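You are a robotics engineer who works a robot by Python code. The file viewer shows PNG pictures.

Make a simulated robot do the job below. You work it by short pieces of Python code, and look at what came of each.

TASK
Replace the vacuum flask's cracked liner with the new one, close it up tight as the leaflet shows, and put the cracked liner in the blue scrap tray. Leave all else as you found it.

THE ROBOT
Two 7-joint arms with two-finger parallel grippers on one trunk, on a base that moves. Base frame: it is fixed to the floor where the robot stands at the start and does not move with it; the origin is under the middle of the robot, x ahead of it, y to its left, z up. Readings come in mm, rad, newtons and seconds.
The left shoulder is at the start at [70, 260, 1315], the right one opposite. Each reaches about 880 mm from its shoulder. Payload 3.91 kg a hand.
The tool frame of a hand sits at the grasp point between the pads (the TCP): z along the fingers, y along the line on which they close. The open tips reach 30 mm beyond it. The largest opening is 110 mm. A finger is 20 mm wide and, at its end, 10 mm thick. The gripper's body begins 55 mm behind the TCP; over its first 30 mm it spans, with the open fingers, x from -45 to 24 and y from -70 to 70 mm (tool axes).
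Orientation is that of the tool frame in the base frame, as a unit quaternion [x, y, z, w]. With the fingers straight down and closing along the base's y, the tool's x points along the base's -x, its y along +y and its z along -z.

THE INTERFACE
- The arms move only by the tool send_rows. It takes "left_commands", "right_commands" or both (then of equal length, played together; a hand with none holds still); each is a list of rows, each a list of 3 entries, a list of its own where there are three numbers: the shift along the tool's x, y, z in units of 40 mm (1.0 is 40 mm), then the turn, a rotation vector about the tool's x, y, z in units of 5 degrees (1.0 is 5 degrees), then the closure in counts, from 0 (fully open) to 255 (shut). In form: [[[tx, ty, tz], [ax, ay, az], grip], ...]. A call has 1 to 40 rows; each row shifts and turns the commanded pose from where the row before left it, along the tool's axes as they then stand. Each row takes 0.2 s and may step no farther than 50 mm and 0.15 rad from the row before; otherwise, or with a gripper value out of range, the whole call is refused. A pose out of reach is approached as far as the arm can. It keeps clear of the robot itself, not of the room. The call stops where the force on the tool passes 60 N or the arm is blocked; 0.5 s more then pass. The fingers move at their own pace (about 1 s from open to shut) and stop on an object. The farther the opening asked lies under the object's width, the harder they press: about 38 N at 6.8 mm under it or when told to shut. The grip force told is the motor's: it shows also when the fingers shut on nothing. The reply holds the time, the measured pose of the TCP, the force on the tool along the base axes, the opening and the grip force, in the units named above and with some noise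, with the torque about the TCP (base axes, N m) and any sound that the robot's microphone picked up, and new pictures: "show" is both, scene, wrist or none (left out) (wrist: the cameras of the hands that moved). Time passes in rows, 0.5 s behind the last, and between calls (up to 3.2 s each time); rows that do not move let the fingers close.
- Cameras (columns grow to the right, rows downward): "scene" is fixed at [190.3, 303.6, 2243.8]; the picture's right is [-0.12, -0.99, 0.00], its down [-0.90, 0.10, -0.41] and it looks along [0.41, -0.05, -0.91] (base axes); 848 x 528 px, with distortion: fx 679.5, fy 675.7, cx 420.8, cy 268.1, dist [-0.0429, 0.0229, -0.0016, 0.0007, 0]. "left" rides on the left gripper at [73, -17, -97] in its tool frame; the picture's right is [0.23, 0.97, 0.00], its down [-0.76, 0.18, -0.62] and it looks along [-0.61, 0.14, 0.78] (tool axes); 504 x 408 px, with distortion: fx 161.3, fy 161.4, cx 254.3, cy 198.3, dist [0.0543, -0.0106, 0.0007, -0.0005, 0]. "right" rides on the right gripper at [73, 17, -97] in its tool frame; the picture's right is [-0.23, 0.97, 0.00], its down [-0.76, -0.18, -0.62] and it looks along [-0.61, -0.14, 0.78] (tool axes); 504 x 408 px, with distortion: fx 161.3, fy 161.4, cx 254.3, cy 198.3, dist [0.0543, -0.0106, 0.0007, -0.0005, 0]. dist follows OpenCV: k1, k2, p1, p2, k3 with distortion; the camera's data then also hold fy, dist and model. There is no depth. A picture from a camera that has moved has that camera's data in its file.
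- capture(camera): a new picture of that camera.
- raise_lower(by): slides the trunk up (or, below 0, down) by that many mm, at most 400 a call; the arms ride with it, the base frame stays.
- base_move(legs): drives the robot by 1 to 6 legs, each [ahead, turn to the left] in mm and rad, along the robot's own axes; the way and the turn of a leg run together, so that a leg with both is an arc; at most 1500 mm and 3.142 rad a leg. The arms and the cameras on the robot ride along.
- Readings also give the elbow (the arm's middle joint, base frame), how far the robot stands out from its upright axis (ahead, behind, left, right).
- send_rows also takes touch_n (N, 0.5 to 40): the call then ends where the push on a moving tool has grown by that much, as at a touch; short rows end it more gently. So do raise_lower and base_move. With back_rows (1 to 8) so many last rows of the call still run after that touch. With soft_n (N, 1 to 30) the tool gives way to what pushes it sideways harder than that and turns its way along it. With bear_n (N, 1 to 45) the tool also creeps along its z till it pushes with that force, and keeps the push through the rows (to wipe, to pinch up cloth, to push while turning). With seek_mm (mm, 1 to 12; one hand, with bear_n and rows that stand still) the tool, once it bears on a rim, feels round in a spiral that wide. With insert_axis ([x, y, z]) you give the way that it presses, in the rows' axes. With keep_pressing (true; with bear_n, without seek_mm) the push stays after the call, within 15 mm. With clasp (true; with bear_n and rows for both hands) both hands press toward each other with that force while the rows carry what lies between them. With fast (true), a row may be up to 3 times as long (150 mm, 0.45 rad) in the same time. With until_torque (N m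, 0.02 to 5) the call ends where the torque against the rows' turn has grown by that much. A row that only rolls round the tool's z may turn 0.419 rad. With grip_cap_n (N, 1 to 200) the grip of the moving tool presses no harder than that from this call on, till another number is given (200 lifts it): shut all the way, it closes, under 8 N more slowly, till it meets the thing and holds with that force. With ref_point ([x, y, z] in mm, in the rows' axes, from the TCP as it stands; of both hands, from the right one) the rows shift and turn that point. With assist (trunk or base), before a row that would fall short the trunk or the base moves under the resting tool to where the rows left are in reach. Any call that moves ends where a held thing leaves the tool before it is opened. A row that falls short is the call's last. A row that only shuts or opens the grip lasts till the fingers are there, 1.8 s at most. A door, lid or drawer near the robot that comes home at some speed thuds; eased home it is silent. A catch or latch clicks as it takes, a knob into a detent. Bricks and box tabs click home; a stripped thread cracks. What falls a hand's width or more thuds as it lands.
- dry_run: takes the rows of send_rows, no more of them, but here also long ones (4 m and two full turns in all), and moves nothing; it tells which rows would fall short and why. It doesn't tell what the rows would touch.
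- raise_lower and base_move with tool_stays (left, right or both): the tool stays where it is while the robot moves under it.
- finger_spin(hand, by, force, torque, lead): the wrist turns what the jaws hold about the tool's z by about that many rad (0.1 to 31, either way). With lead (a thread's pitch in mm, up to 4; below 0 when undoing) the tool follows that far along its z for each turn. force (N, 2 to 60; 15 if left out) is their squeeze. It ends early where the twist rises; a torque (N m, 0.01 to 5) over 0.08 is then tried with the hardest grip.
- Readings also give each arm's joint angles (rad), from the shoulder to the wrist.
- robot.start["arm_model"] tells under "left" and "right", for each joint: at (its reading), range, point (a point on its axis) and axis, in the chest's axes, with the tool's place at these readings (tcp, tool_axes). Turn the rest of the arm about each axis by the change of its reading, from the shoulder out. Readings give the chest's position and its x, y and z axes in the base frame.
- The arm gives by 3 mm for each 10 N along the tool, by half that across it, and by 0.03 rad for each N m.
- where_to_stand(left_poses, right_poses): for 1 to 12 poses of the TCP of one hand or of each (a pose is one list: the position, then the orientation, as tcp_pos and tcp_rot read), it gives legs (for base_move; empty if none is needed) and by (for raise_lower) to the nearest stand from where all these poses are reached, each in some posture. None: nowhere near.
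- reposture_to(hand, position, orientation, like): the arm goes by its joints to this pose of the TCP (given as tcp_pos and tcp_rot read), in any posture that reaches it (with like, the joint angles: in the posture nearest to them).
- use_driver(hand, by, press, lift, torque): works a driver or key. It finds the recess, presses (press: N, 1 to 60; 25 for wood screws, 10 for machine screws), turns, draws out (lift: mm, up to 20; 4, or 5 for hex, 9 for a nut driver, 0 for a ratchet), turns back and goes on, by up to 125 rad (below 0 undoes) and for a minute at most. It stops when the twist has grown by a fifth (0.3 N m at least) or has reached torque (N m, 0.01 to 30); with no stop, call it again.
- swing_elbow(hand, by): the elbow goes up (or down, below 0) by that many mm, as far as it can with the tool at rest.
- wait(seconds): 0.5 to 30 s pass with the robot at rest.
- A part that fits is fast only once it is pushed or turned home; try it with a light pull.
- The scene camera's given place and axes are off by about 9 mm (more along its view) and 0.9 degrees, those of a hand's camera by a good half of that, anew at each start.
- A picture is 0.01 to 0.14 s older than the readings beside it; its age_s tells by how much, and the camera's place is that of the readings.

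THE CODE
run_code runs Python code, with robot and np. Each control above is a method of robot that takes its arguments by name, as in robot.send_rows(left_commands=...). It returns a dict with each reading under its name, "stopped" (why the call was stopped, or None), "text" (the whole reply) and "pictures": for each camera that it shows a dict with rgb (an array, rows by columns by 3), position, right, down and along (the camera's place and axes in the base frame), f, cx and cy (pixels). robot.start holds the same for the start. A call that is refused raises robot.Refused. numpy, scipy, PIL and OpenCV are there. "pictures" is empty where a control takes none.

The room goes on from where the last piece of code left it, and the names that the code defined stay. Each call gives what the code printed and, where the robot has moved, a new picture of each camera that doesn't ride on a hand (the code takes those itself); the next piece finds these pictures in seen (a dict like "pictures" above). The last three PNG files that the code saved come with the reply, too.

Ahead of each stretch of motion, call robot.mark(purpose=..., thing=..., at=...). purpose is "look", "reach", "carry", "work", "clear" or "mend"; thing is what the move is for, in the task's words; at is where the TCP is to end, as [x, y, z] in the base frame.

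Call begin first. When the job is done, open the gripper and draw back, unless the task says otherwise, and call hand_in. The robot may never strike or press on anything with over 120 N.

Request:
begin()

```text
The code runs in /workdir/runs/start0.
time: 0.0
left_tcp_pos: [399.1, 515.3, 1222.9]
left_tcp_rot: [0.0, 1.0, 0.0, 0.0]
left_force: [0.2, 0.4, 0.0]
left_moment: [0.01, -0.01, 0.01]
left_grip_width: 110.3
left_grip_force: 0.2
left_joint angles: [-0.26, 2.215, 0.218, 1.948, -1.225, 0.534, 2.203]
left_elbow: [159.9, 559.0, 1532.2]
right_tcp_pos: [452.0, 70.9, 1277.9]
right_tcp_rot: [0.0, 1.0, 0.0, 0.0]
right_force: [0.0, 0.1, 0.0]
right_moment: [-0.04, -0.03, -0.02]
right_grip_width: 109.7
right_grip_force: 0.2
right_joint angles: [2.34, -0.188, -1.88, 1.47, -1.171, 0.796, -3.007]
right_elbow: [337.4, -162.7, 1563.6]
trunk travel left (down, up): [-825.0, 115.0]
robot x, y, heading: [0.6, 3.2, -0.001]
stands out: [499.0, 284.0, 641.0, 326.0]
chest position: [0.2, 0.4, 1314.5]
chest axes: [[1.0, 0.0, -0.0001], [0.0, 1.0, -0.0003], [0.0001, 0.0003, 1.0]]
at 0 s; pictures: scene
```

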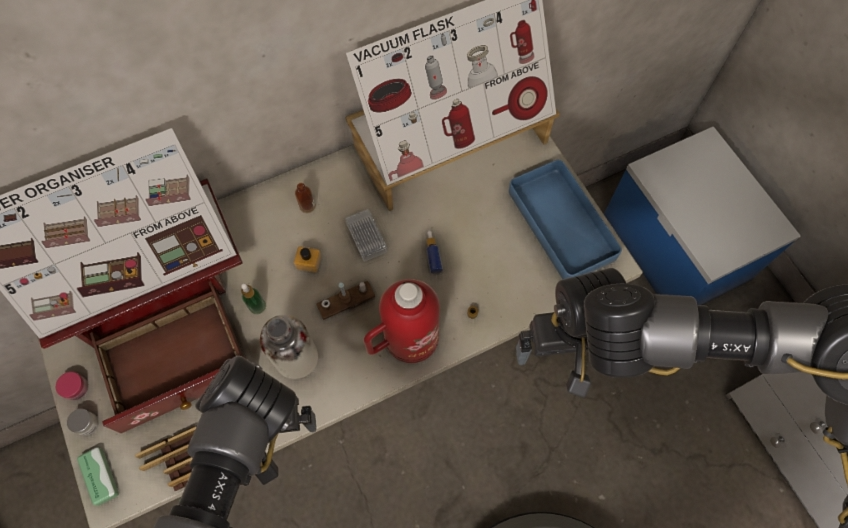

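```python
from PIL import Image
import cv2, json
print(robot.start.keys())
print(robot.start['arm_model'])
p=robot.start['pictures']['scene']
print({k:v for k,v in p.items() if k!='rgb'})
def crop(pic,box,s,name):
    im=Image.fromarray(pic['rgb'] if isinstance(pic,dict) else pic).crop(box)
    im=im.resize((int(im.width*s),int(im.height*s)),Image.LANCZOS); im.save(name)
crop(p,(335,0,575,200),5,'a.png')
L=robot.capture(camera='left');R=robot.capture(camera='right')
print(L.keys())
for c,n in((L,'left'),(R,'right')):
    q=c['pictures'][n]; print({k:v for k,v in q.items() if k!='rgb'})
Image.fromarray(np.hstack([L['pictures']['left']['rgb'],R['pictures']['right']['rgb']])).resize((2016,816),Image.LANCZOS).save('b.png')
crop(p,(230,170,510,400),4,'c.png')
```

```text
dict_keys(['stopped', 'text', 'time', 'left_tcp_pos', 'left_tcp_rot', 'left_force', 'left_moment', 'left_grip_width', 'left_grip_force', 'left_joint angles', 'left_elbow', 'right_tcp_pos', 'right_tcp_rot', 'right_force', 'right_moment', 'right_grip_width', 'right_grip_force', 'right_joint angles', 'right_elbow', 'trunk travel left (down, up)', 'robot x, y, heading', 'stands out', 'chest position', 'chest axes', 'pictures', 'arm_model'])
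{'left': {'at': [-0.25936, 2.2157, 0.21782, 1.94866, -1.2247, 0.53425, 2.20191], 'range': [[-1.15192, 2.96706], [-0.40143, 2.56563], [-2.56563, 2.56563], [0.03491, 2.51327], [-1.46608, 1.46608], [-2.00713, 2.00713], [-3.00197, 3.00197]], 'point': [[69.8, 187.4, 0.1], [69.8, 259.8, 0.2], [87.3, 350.5, 66.1], [158.8, 558.1, 217.5], [374.4, 483.2, 165.6], [397.7, 515.1, 98.8], [397.7, 515.1, 43.8]], 'axis': [[0.0, -1.0, -0.0003], [0.9666, 0.0001, -0.2564], [-0.1541, -0.799, -0.5812], [0.0088, 0.5871, -0.8094], [-0.5077, -0.6948, -0.5095], [-0.8074, 0.59, 0.0], [-0.0002, -0.0003, 1.0]], 'slides': [False, False, False, False, False, False, False], 'tcp': [397.8, 515.2, -91.2], 'tool_axes': [[-1.0, 0.0, -0.0002], [0.0, 1.0, 0.0003], [0.0002, 0.0003, -1.0]]}, 'right': {'at': [2.34049, -0.18937, -1.87955, 1.47027, -1.17042, 0.79587, -3.0079], 'range': [[-1.15192, 2.96706], [-0.40143, 2.56563], [-2.56563, 2.56563], [0.03491, 2.51327], [-1.46608, 1.46608], [-2.00713, 2.00713], [-3.00197, 3.00197]], 'point': [[69.8, -188.2, 0.0], [69.8, -260.5, 0.0], [149.9, -239.2, 77.6], [339.2, -160.3, 248.1], [396.3, 63.0, 207.0], [451.2, 70.4, 152.8], [451.2, 70.4, 97.8]], 'axis': [[0.0, -1.0, -0.0003], [0.6961, 0.0002, -0.718], [0.7052, 0.188, 0.6837], [-0.7042, 0.2983, 0.6443], [0.6933, 0.0932, 0.7146], [-0.1334, 0.9911, 0.0002], [0.0001, 0.0002, -1.0]], 'slides': [False, False, False, False, False, False, False], 'tcp': [451.2, 70.4, -37.2], 'tool_axes': [[-1.0, 0.0, -0.0001], [0.0, 1.0, 0.0002], [0.0001, 0.0002, -1.0]]}}
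{'position': array([ 190.3,  303.6, 2243.8]), 'right': array([-0.1152, -0.9933,  0.    ]), 'down': array([-0.9038,  0.1048, -0.415 ]), 'along': array([ 0.4122, -0.0478, -0.9098]), 'f': 679.5, 'cx': 420.8, 'cy': 268.1, 'fy': 675.7, 'dist': array([-0.0429,  0.0229, -0.0016,  0.0007,  0.    ]), 'model': 'radial', 'age_s': 0.043}
dict_keys(['stopped', 'text', 'taken', 'pictures'])
{'position': array([ 325.7,  498.9, 1321.2]), 'right': array([-2.266e-01,  9.739e-01, -7.000e-04]), 'down': array([0.7618, 0.1777, 0.623 ]), 'along': array([ 0.6069,  0.1406, -0.7823]), 'f': 161.3, 'cx': 254.3, 'cy': 198.3, 'fy': 161.4, 'dist': array([ 0.0543, -0.0106,  0.0007, -0.0005,  0.    ]), 'model': 'radial', 'age_s': 0.05}
{'position': array([ 379.5,   86.1, 1374.8]), 'right': array([2.288e-01, 9.734e-01, 6.000e-04]), 'down': array([ 0.7611, -0.1793,  0.6233]), 'along': array([ 0.6069, -0.1422, -0.7819]), 'f': 161.3, 'cx': 254.3, 'cy': 198.3, 'fy': 161.4, 'dist': array([ 0.0543, -0.0106,  0.0007, -0.0005,  0.    ]), 'model': 'radial', 'age_s': 0.028}
at 0 s; pictures: a.png, c.png
```

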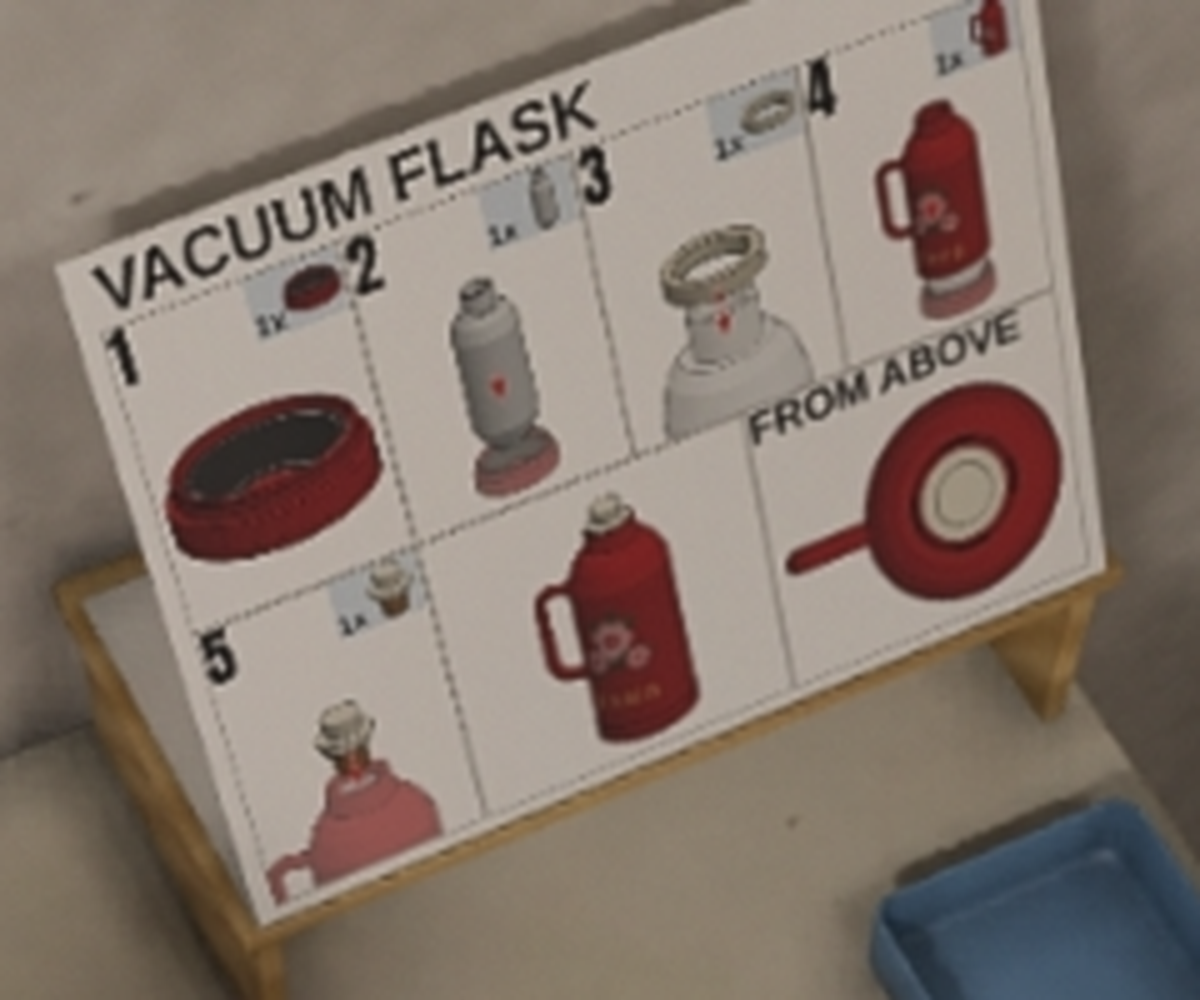

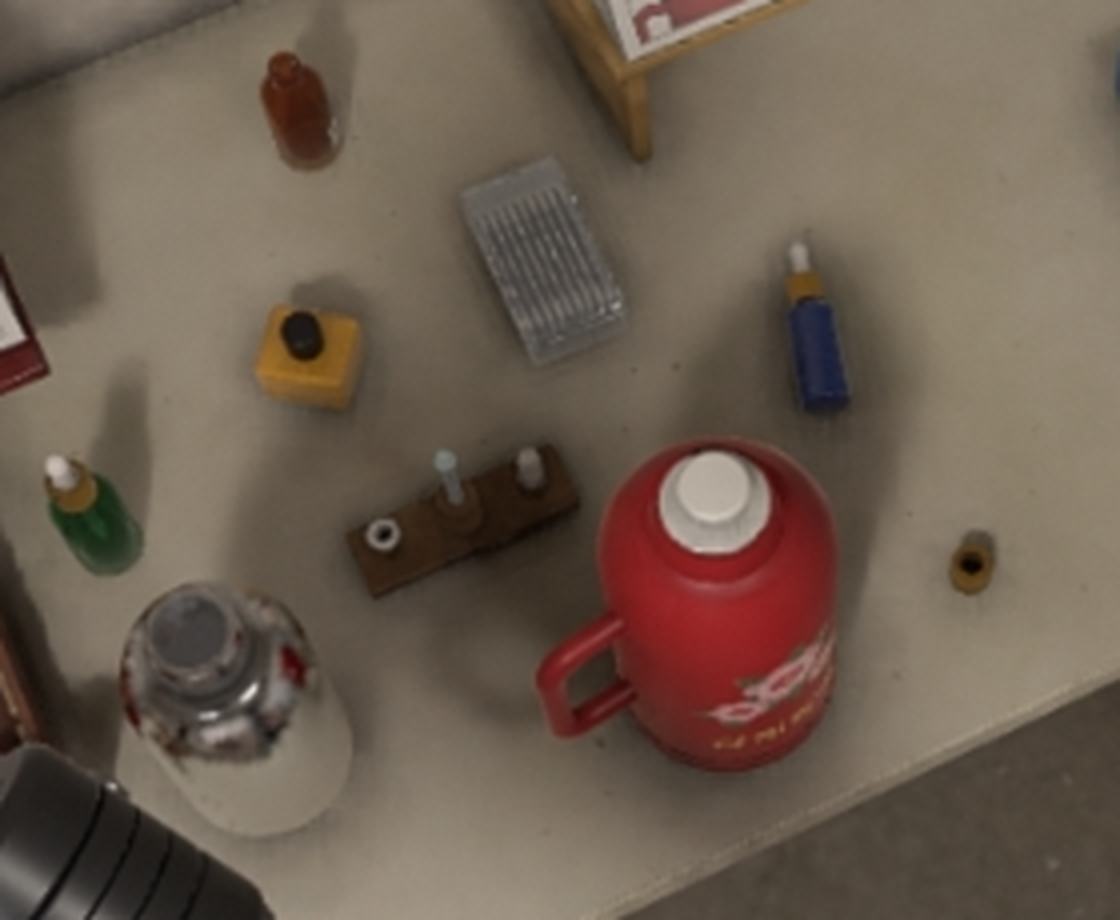

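View /workdir/runs/start0/b.png

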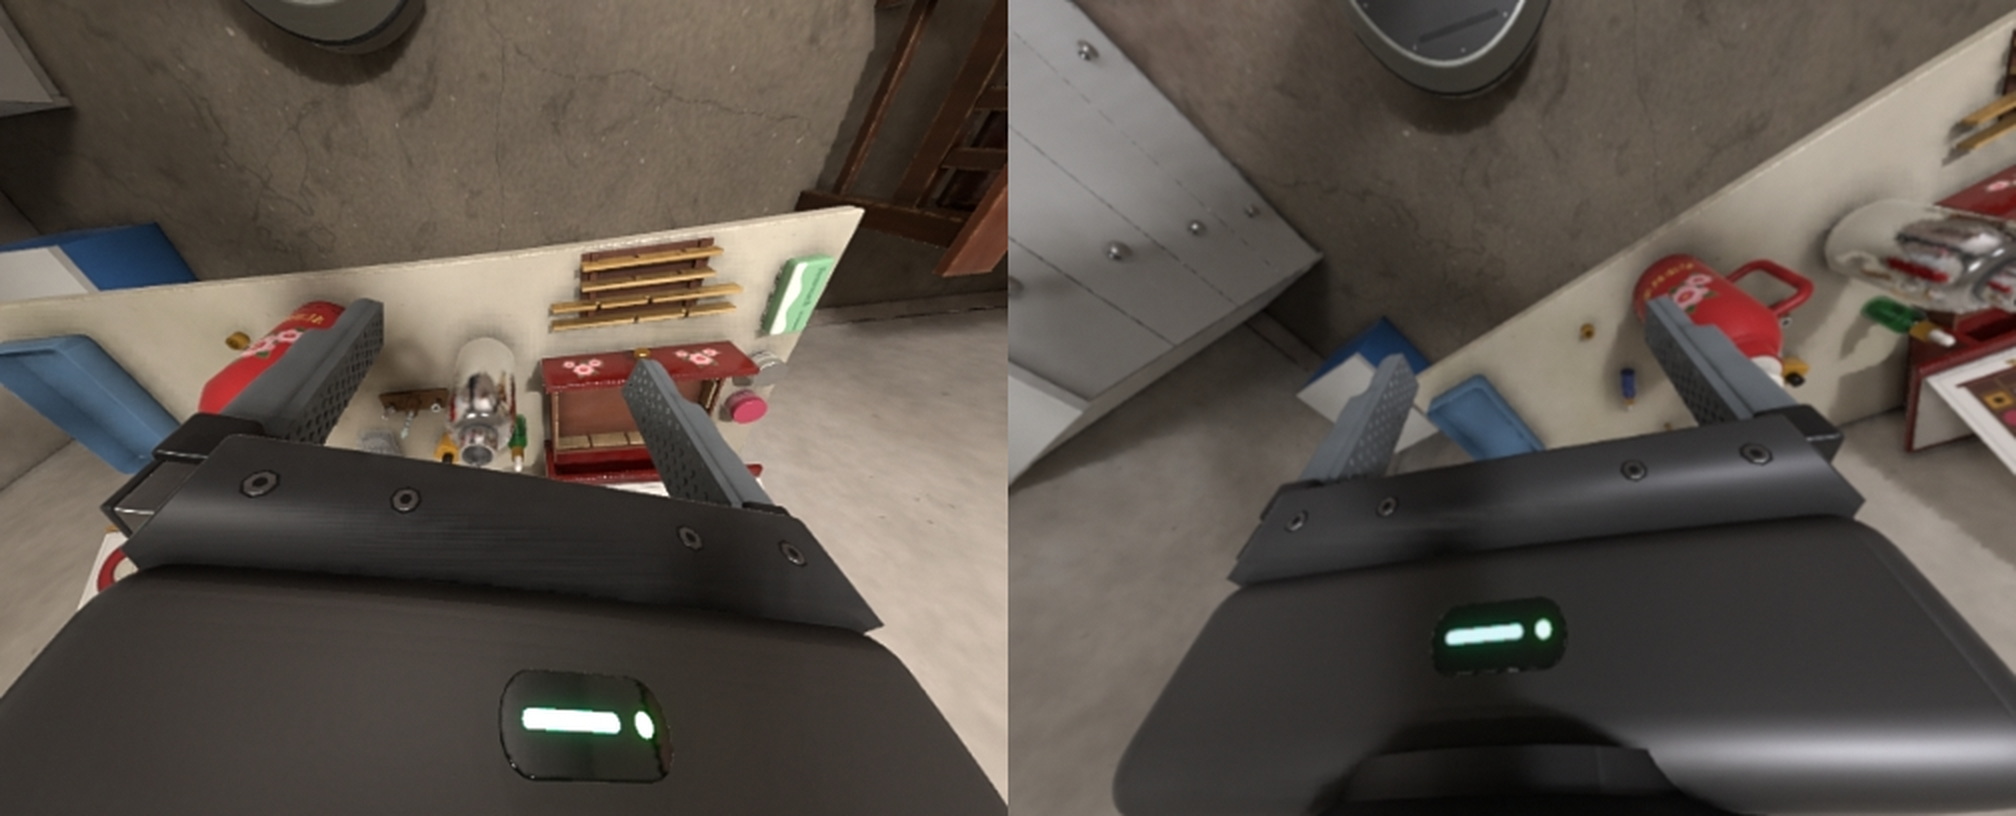

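```python
from scipy.spatial.transform import Rotation as Rot
from scipy.optimize import least_squares
def cap(n,k=1):
    ps=[robot.capture(camera=n)['pictures'][n] for i in range(k)]
    q=dict(ps[-1]); 
    if k>1:
        q['rgb']=np.mean([a['rgb'].astype(float) for a in ps],0).round().astype(np.uint8)
        for key in ('position','right','down','along'): q[key]=np.mean([a[key] for a in ps],0)
    return q
def KD(p): return np.array([[p['f'],0,p['cx']],[0,p['fy'],p['cy']],[0,0,1.]]),np.array(p['dist'],float)
def CR(p):
    M=np.array([p['right'],p['down'],p['along']]).T
    u,s,vt=np.linalg.svd(M); return u@vt
def ray(p,uv):
    K,D=KD(p)
    x=cv2.undistortPointsIter(np.array([[uv]],float),K,D,None,None,(3,100,1e-9))[0,0]
    d=CR(p)@np.array([x[0],x[1],1.]); return np.array(p['position'],float),d/np.linalg.norm(d)
def onz(p,uv,z):
    o,d=ray(p,uv); return o+d*(z-o[2])/d[2]
def proj(p,P):
    K,D=KD(p); P=np.atleast_2d(np.array(P,float))
    c=(P-p['position'])@CR(p)
    x=c[:,0]/c[:,2];y=c[:,1]/c[:,2];r2=x*x+y*y
    f=1+D[0]*r2+D[1]*r2*r2
    xd=x*f+2*D[2]*x*y+D[3]*(r2+2*x*x); yd=y*f+D[2]*(r2+2*y*y)+2*D[3]*x*y
    return np.c_[K[0,0]*xd+K[0,2],K[1,1]*yd+K[1,2]]
def tri(*obs):
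    A=np.zeros((3,3));b=np.zeros(3);rs=[ray(p,uv) for p,uv in obs]
    for o,d in rs:
        M=np.eye(3)-np.outer(d,d);A+=M;b+=M@o
    X=np.linalg.solve(A,b)
    return X.round(1),[round(float(np.linalg.norm(np.cross(X-o,d))),1) for o,d in rs]
def view(p,box,s,name,pts=None,grid=10,gain=1.0):
    rgb=p['rgb'] if isinstance(p,dict) else p
    x0,y0,x1,y1=box
    im=np.array(Image.fromarray(rgb).crop(box).resize((int((x1-x0)*s),int((y1-y0)*s)),Image.BICUBIC))
    if gain!=1: im=(255*(im/255.)**(1/gain)).astype(np.uint8)
    im=np.ascontiguousarray(im)
    if grid:
        for x in range((x0//grid+1)*grid,x1,grid):
            X=int((x-x0+.5)*s); cv2.line(im,(X,0),(X,8),(255,255,0),1); cv2.putText(im,str(x),(X-12,20),0,.38,(255,255,0),1)
        for y in range((y0//grid+1)*grid,y1,grid):
            Y=int((y-y0+.5)*s); cv2.line(im,(0,Y),(8,Y),(255,255,0),1); cv2.putText(im,str(y),(10,Y+4),0,.38,(255,255,0),1)
    if pts is not None:
        for u,v in pts:
            if np.isfinite(u) and abs(u)<5000 and abs(v)<5000: cv2.circle(im,(int(round((u-x0+.5)*s)),int(round((v-y0+.5)*s))),1,(0,255,0),-1)
    if name: Image.fromarray(im).save(name)
    return im
S0=cap('scene',12);L0=cap('left',12);R0=cap('right',12)
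view(S0,(350,265,460,375),9,'a.png',gain=1.3)
view(L0,(80,120,300,250),6,'b.png')
view(R0,(250,80,504,230),6,'c.png')
```

```text
at 0 s; pictures: a.png, b.png, c.png
```

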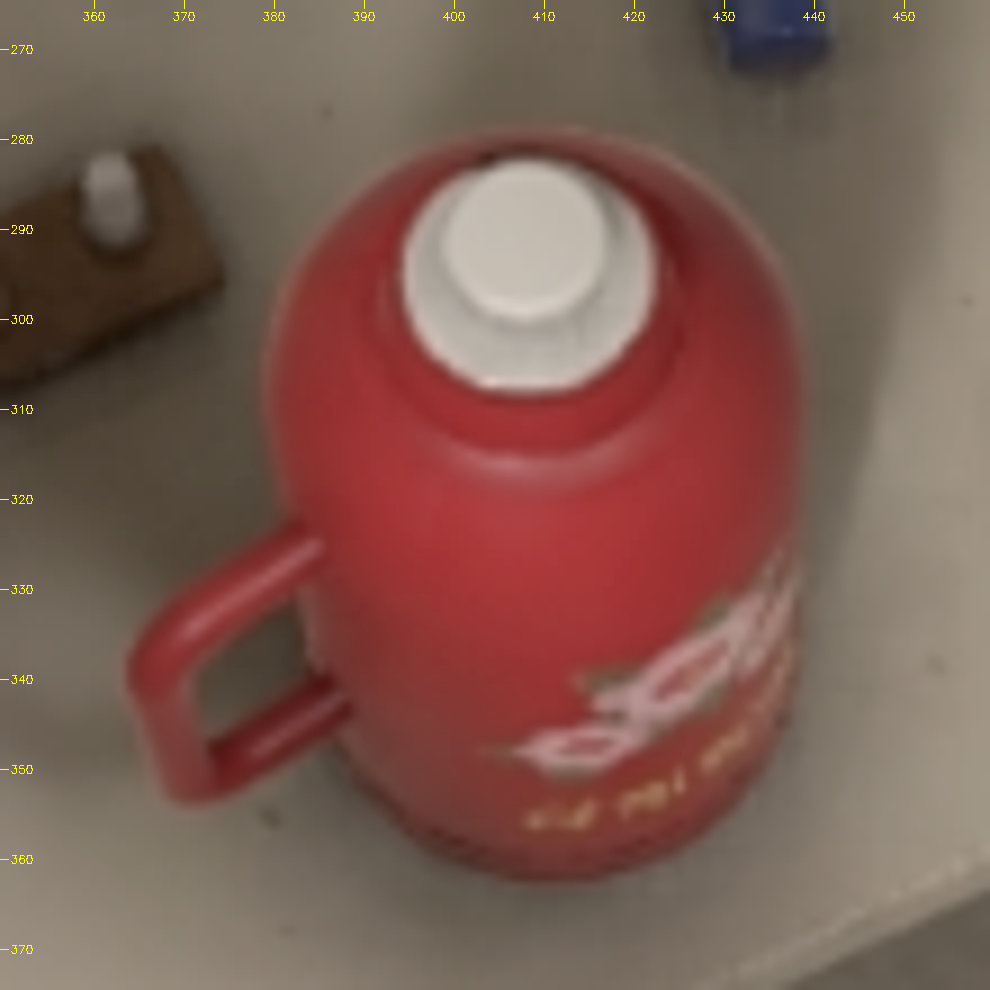

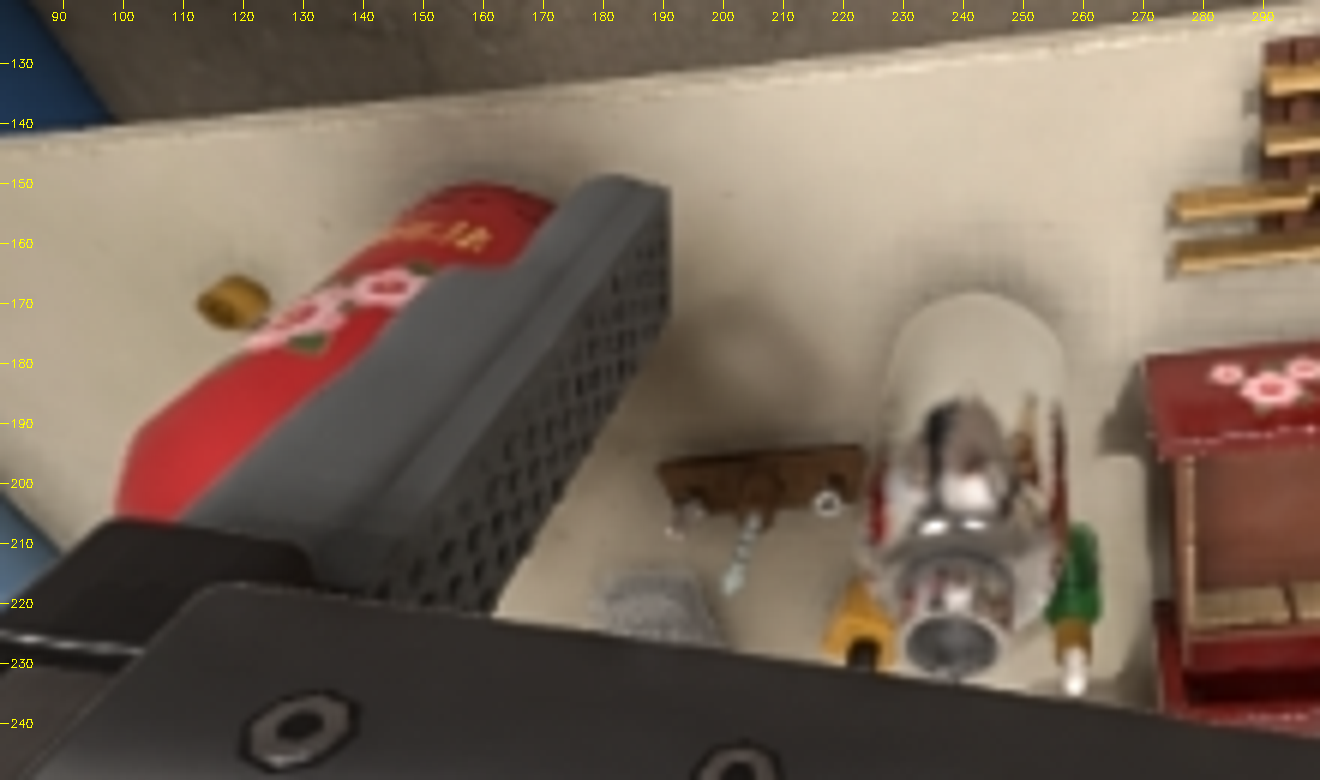

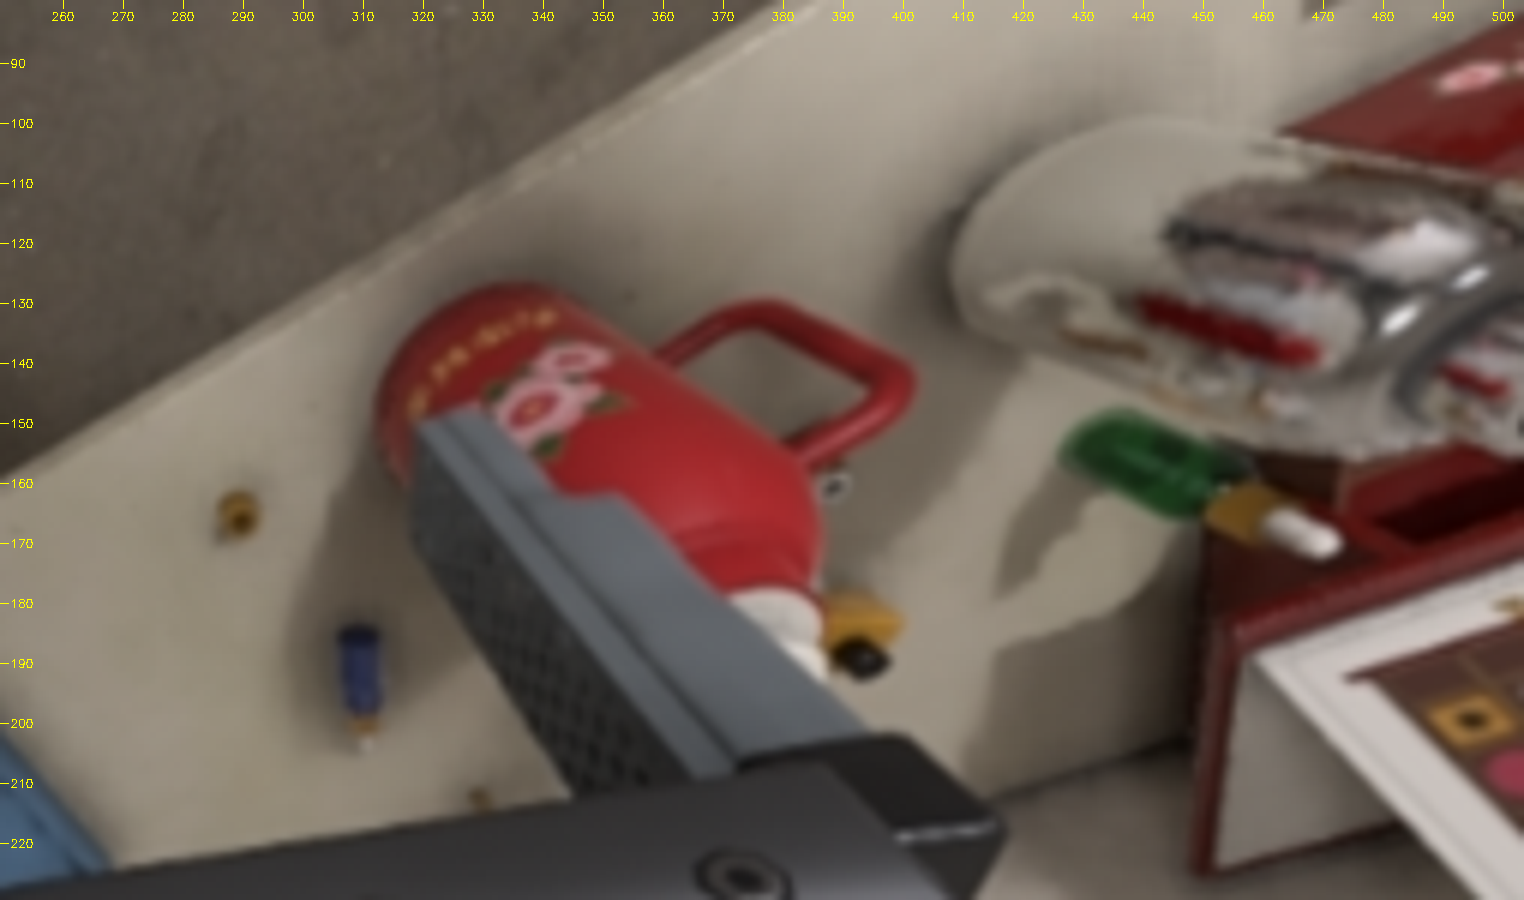

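```python
view(S0,(230,230,500,400),6,'a.png',gain=1.2)
view(S0,(330,0,570,200),6,'b.png',gain=1.2,grid=0)
view(S0,(490,130,680,320),6,'c.png',gain=1.2)
```

```text
at 0 s; pictures: a.png, b.png, c.png
```

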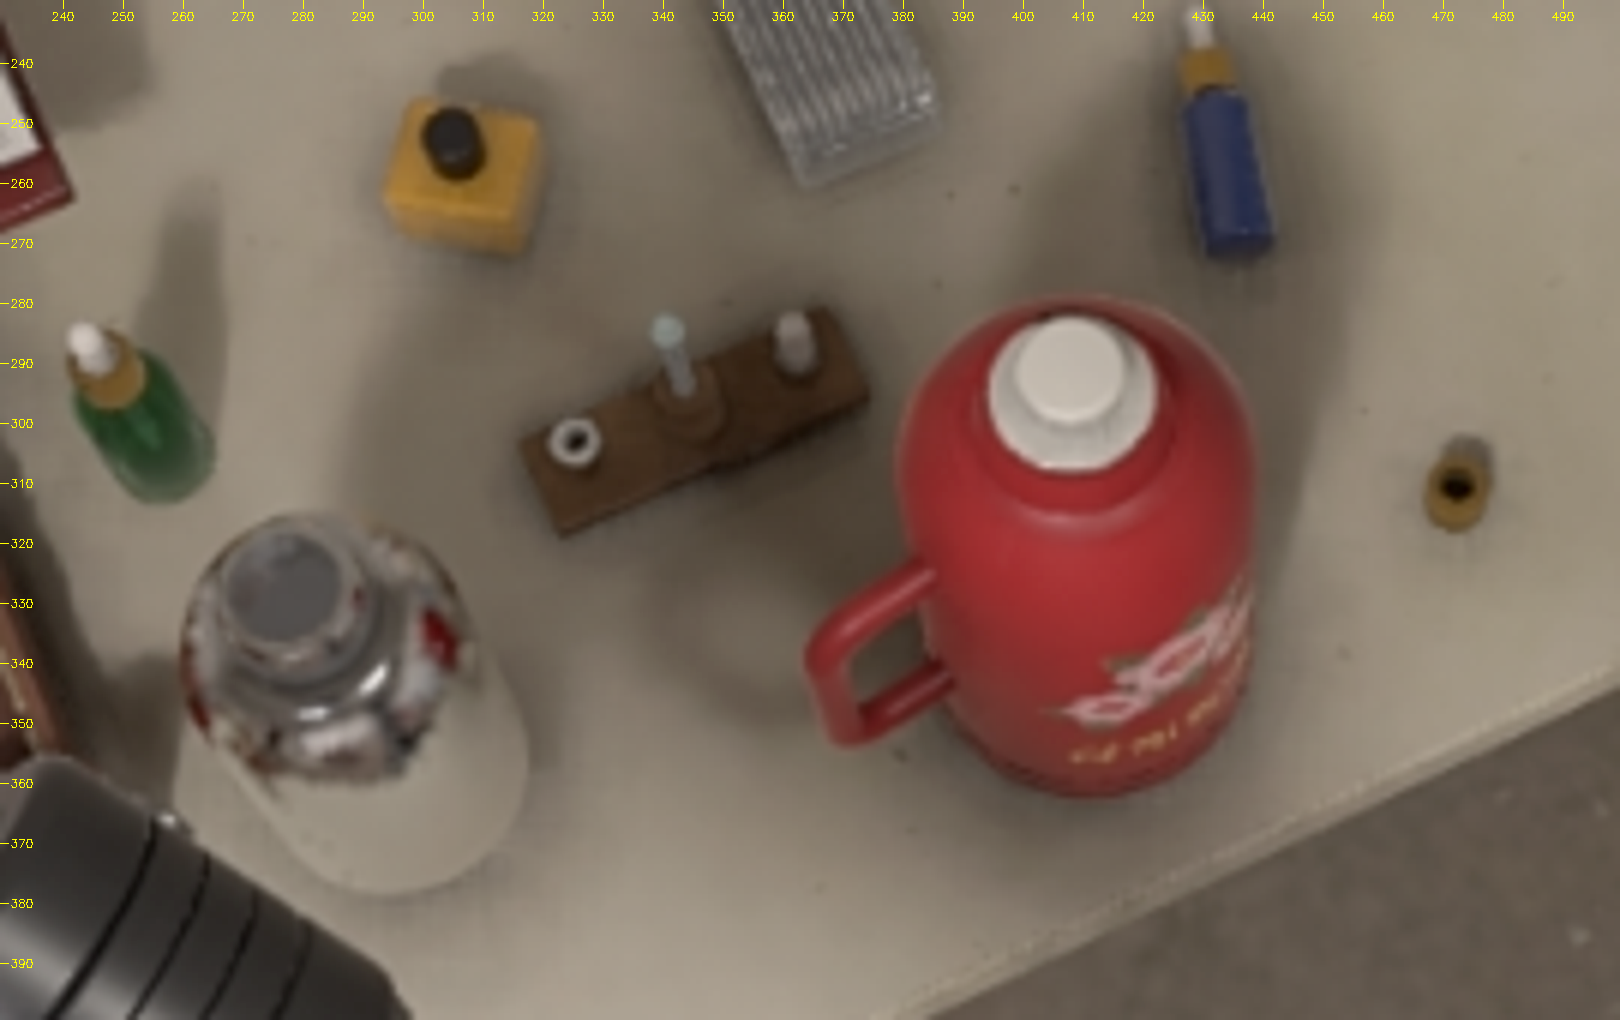

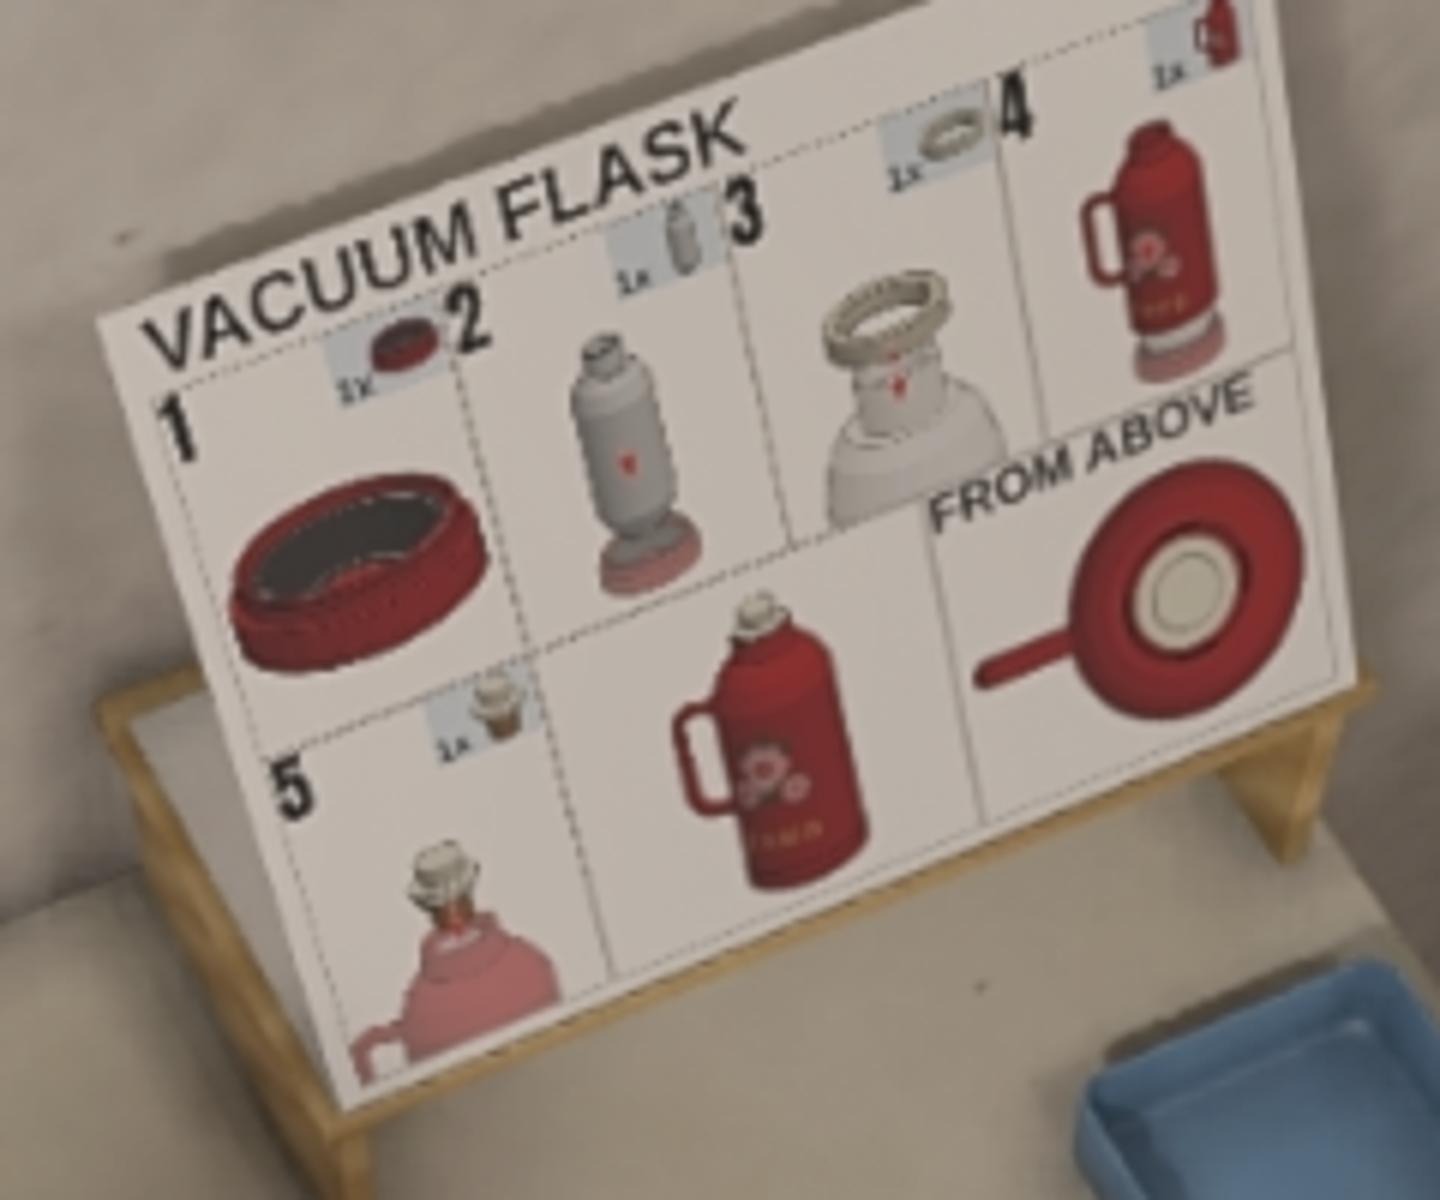

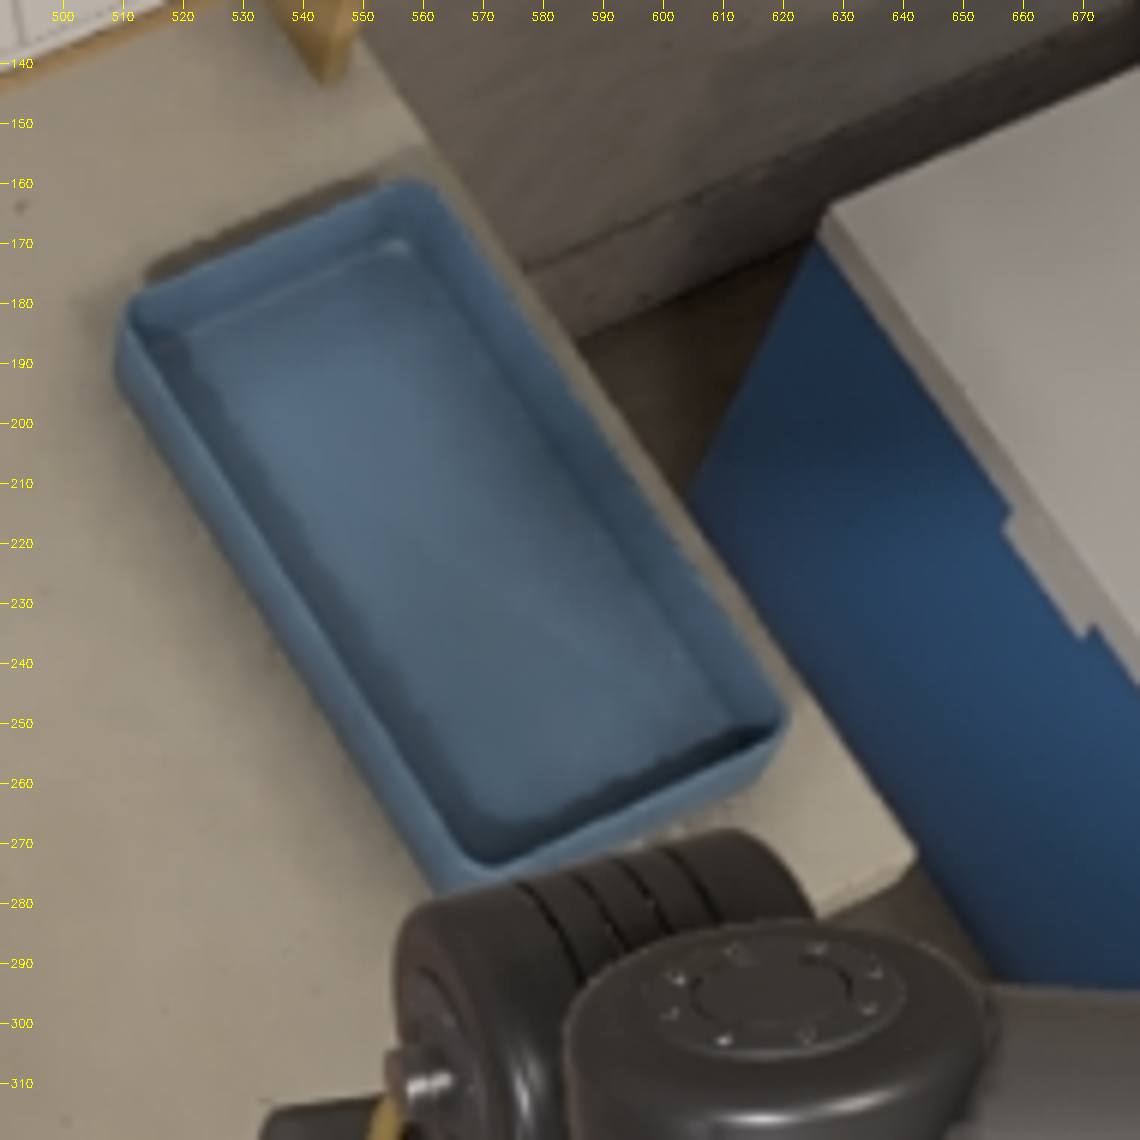

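```python
F={
'gold':dict(S=(472.4,310.6),R=(289.5,166.2),L=(116.8,170.5)),
'whitenut':dict(S=(325.3,303),R=(388.5,160.6),L=(217.3,203)),
'greentip':dict(S=(243.5,286),R=(470.5,169.5),L=(258.7,233.5)),
'linermouth':dict(S=(276.7,327.2),L=(238.3,227)),
'yellowcap':dict(S=(304.5,252),R=(394,190),L=(223.3,229.5)),
'dropper':dict(S=(340.7,284.5),L=(202,216.3)),
'bluetip':dict(S=(428.7,232),R=(310.5,203.5)),
'woodc1':dict(S=(323,318.7),L=(223,193.7)),
'woodc2':dict(S=(374.2,296),L=(189.2,197)),
'flower':dict(S=(425,339),R=(338.3,148),L=(129.3,172)),
'flower2':dict(S=(414,347.5),R=(345,139.3),L=(144.5,167.3)),
'speck':dict(S=(379.5,355.3),R=(354.5,129)),
}
C={'S':S0,'L':L0,'R':R0}
for k,v in F.items():
    print(k,*tri(*[(C[c],uv) for c,uv in v.items()]), tri((L0,v['L']),(R0,v['R'])) if 'L' in v and 'R' in v else '')
view(L0,(270,90,450,230),6,'a.png')
view(S0,(20,320,230,528),5,'b.png')
view(R0,(150,150,330,240),7,'c.png')
```

```text
gold [683.7 137.4 856. ] [20.1, 15.7, 7.6] (array([664.6, 145.2, 868. ]), [1.7, 1.7])
whitenut [733.3 453.9 870.8] [19.7, 16.1, 4.7] (array([714.3, 454.2, 880.7]), [3.0, 3.0])
greentip [757.1 611.6 958.5] [17.9, 15.5, 3.1] (array([740.5, 610.1, 964.9]), [4.9, 4.9])
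linermouth [ 646.1  527.2 1038.6] [3.6, 3.6] 
yellowcap [856.4 492.6 884.2] [19.1, 17.5, 3.4] (array([831.1, 490.9, 897. ]), [3.3, 3.3])
dropper [781.3 408.2 896.6] [0.8, 0.8] 
bluetip [914.3 212.8 818.3] [17.6, 17.6] 
woodc1 [751.4 463.6 780.4] [0.6, 0.6] 
woodc2 [780.4 338.5 807.5] [4.3, 4.3] 
flower [594.9 251.4 970.9] [17.8, 12.6, 6.7] (array([582.1, 255.4, 975.5]), [1.1, 1.1])
flower2 [586.5 274.8 950.1] [18.2, 13.2, 5.9] (array([574.1, 278.7, 954.4]), [2.0, 2.0])
speck [608.1 344.3 858.7] [16.5, 16.5]
at 0 s; pictures: a.png, b.png, c.png
```

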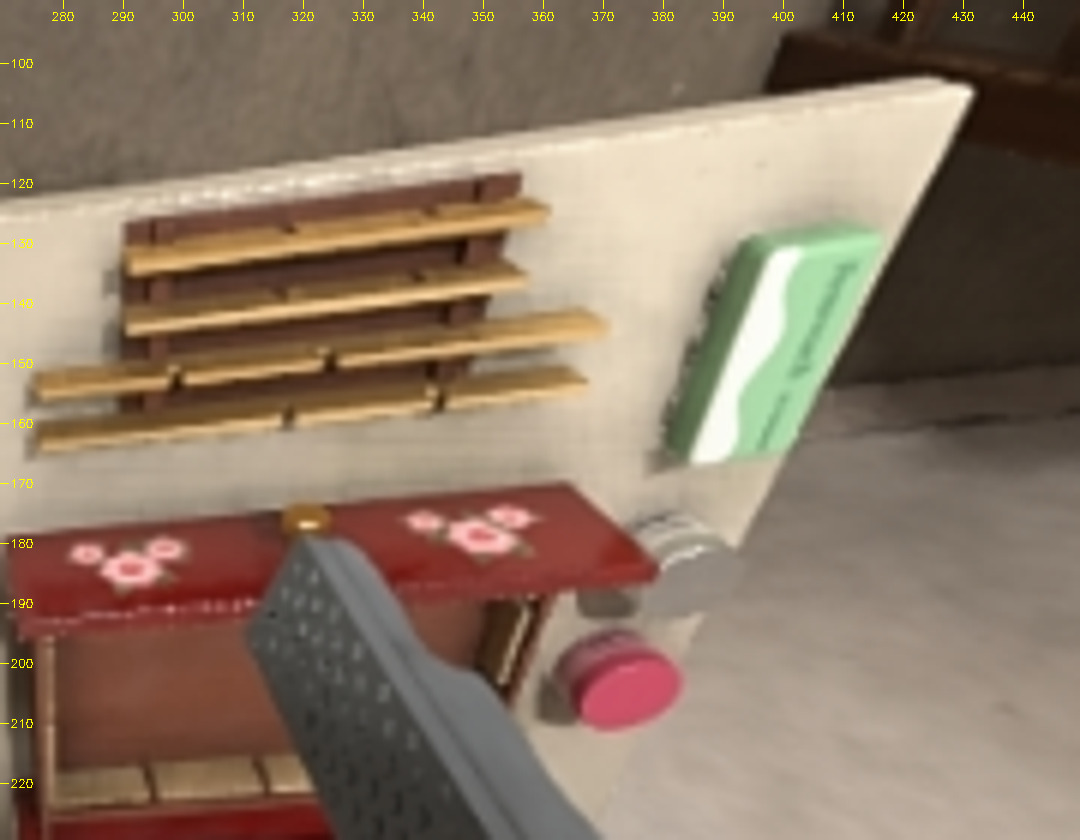

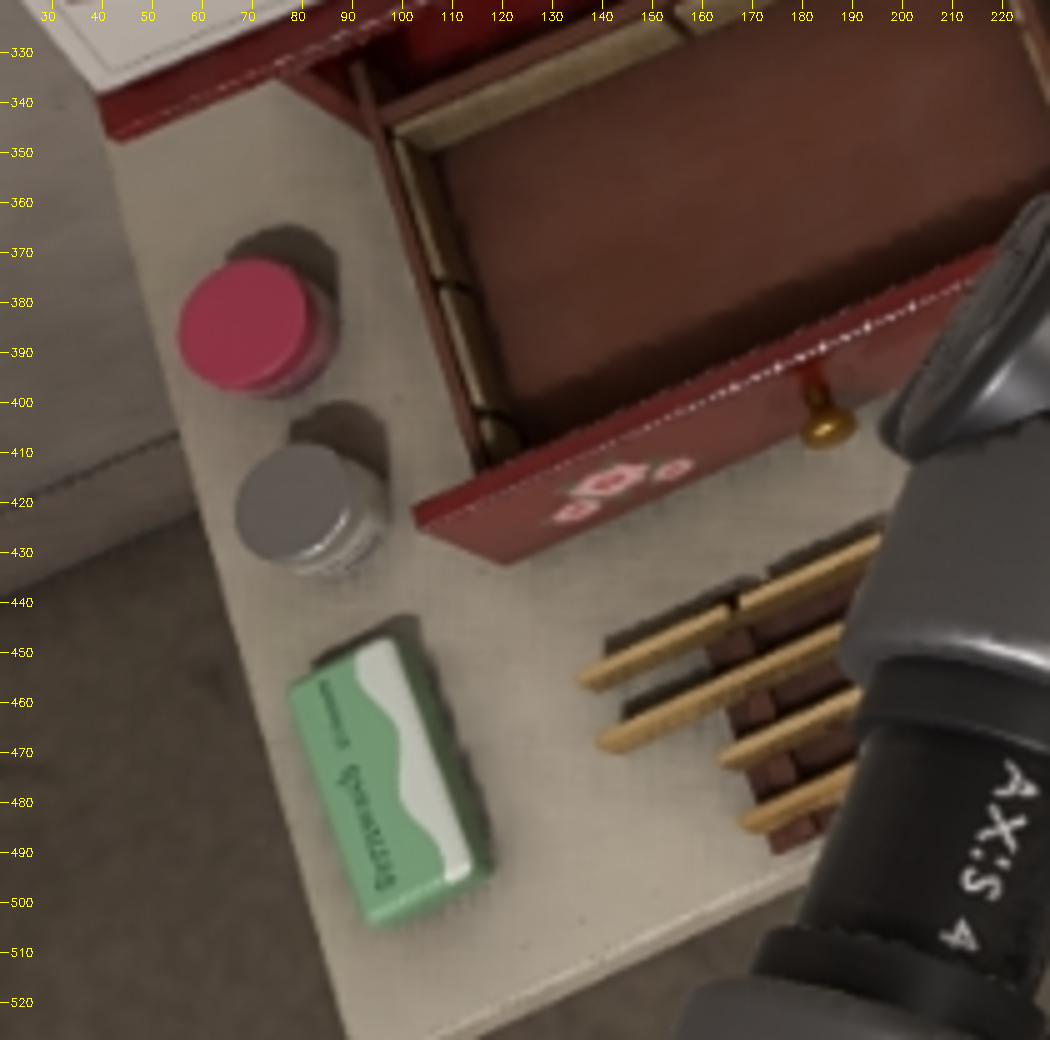

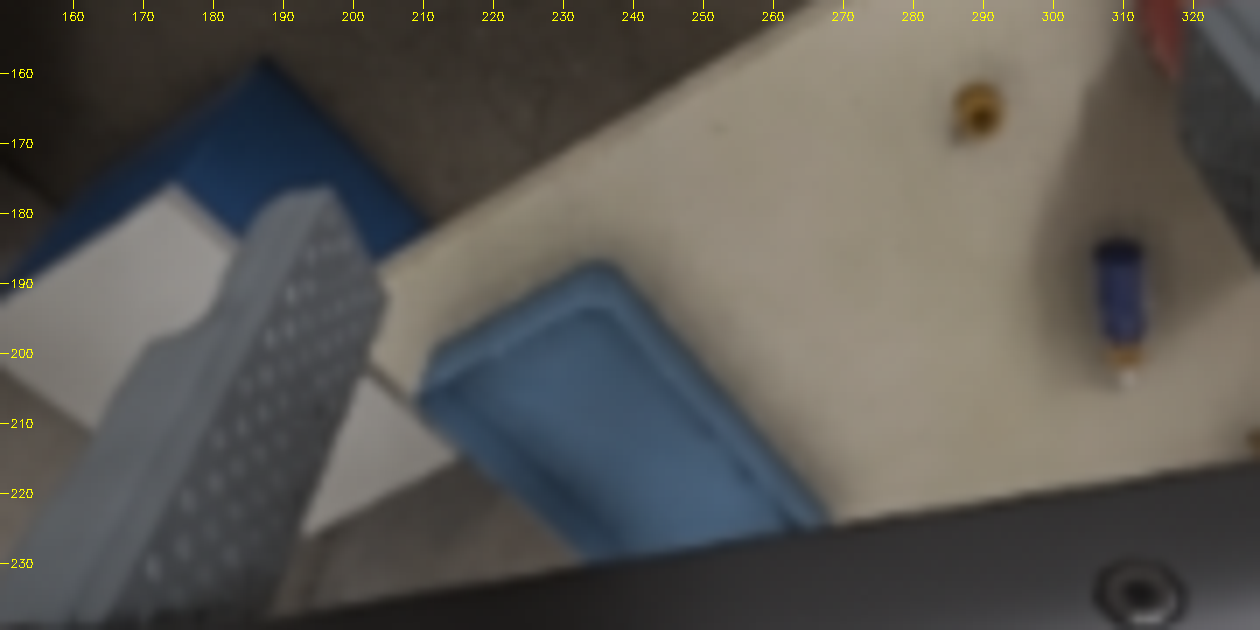

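```python
F.update({
'pink':dict(S=(68.3,384.3),L=(374.3,204.3)),
'knob':dict(S=(185.3,405),L=(320.5,176)),
'dflower':dict(S=(142.5,415.3),L=(350,178.7)),
'dcorner':dict(S=(102.3,422.3),L=(379,186)),
'dcorner2':dict(S=(121,432.5),L=(364.5,170)),
'slat1':dict(S=(136,456),L=(366.8,153.3)),
'slat2':dict(S=(139.7,468.5),L=(370.5,144.5)),
'slatnotch':dict(S=(166.3,440.8),L=(342.7,156.8)),
'soap':dict(S=(77.5,457.5),L=(401.8,164.7)),
'rack':dict(S=(174.3,490.3),L=(356.3,118.3)),
'cool':dict(S=(709.5,283.5),R=(174.3,176)),
'traycorner':dict(S=(619.5,250),R=(209.8,206.7)),
'traycorner2':dict(S=(569.5,274),R=(235,193.3)),
'dflower2':dict(R=(495,92.3),L=(291.3,184.3)),
})
del F['cool']; del F['speck']
view(R0,(150,130,400,250),6,'a.png'); view(L0,(120,130,380,250),6,'b.png'); view(S0,(500,290,620,410),8,'c.png')
```

```text
at 0 s; pictures: a.png, b.png, c.png
```

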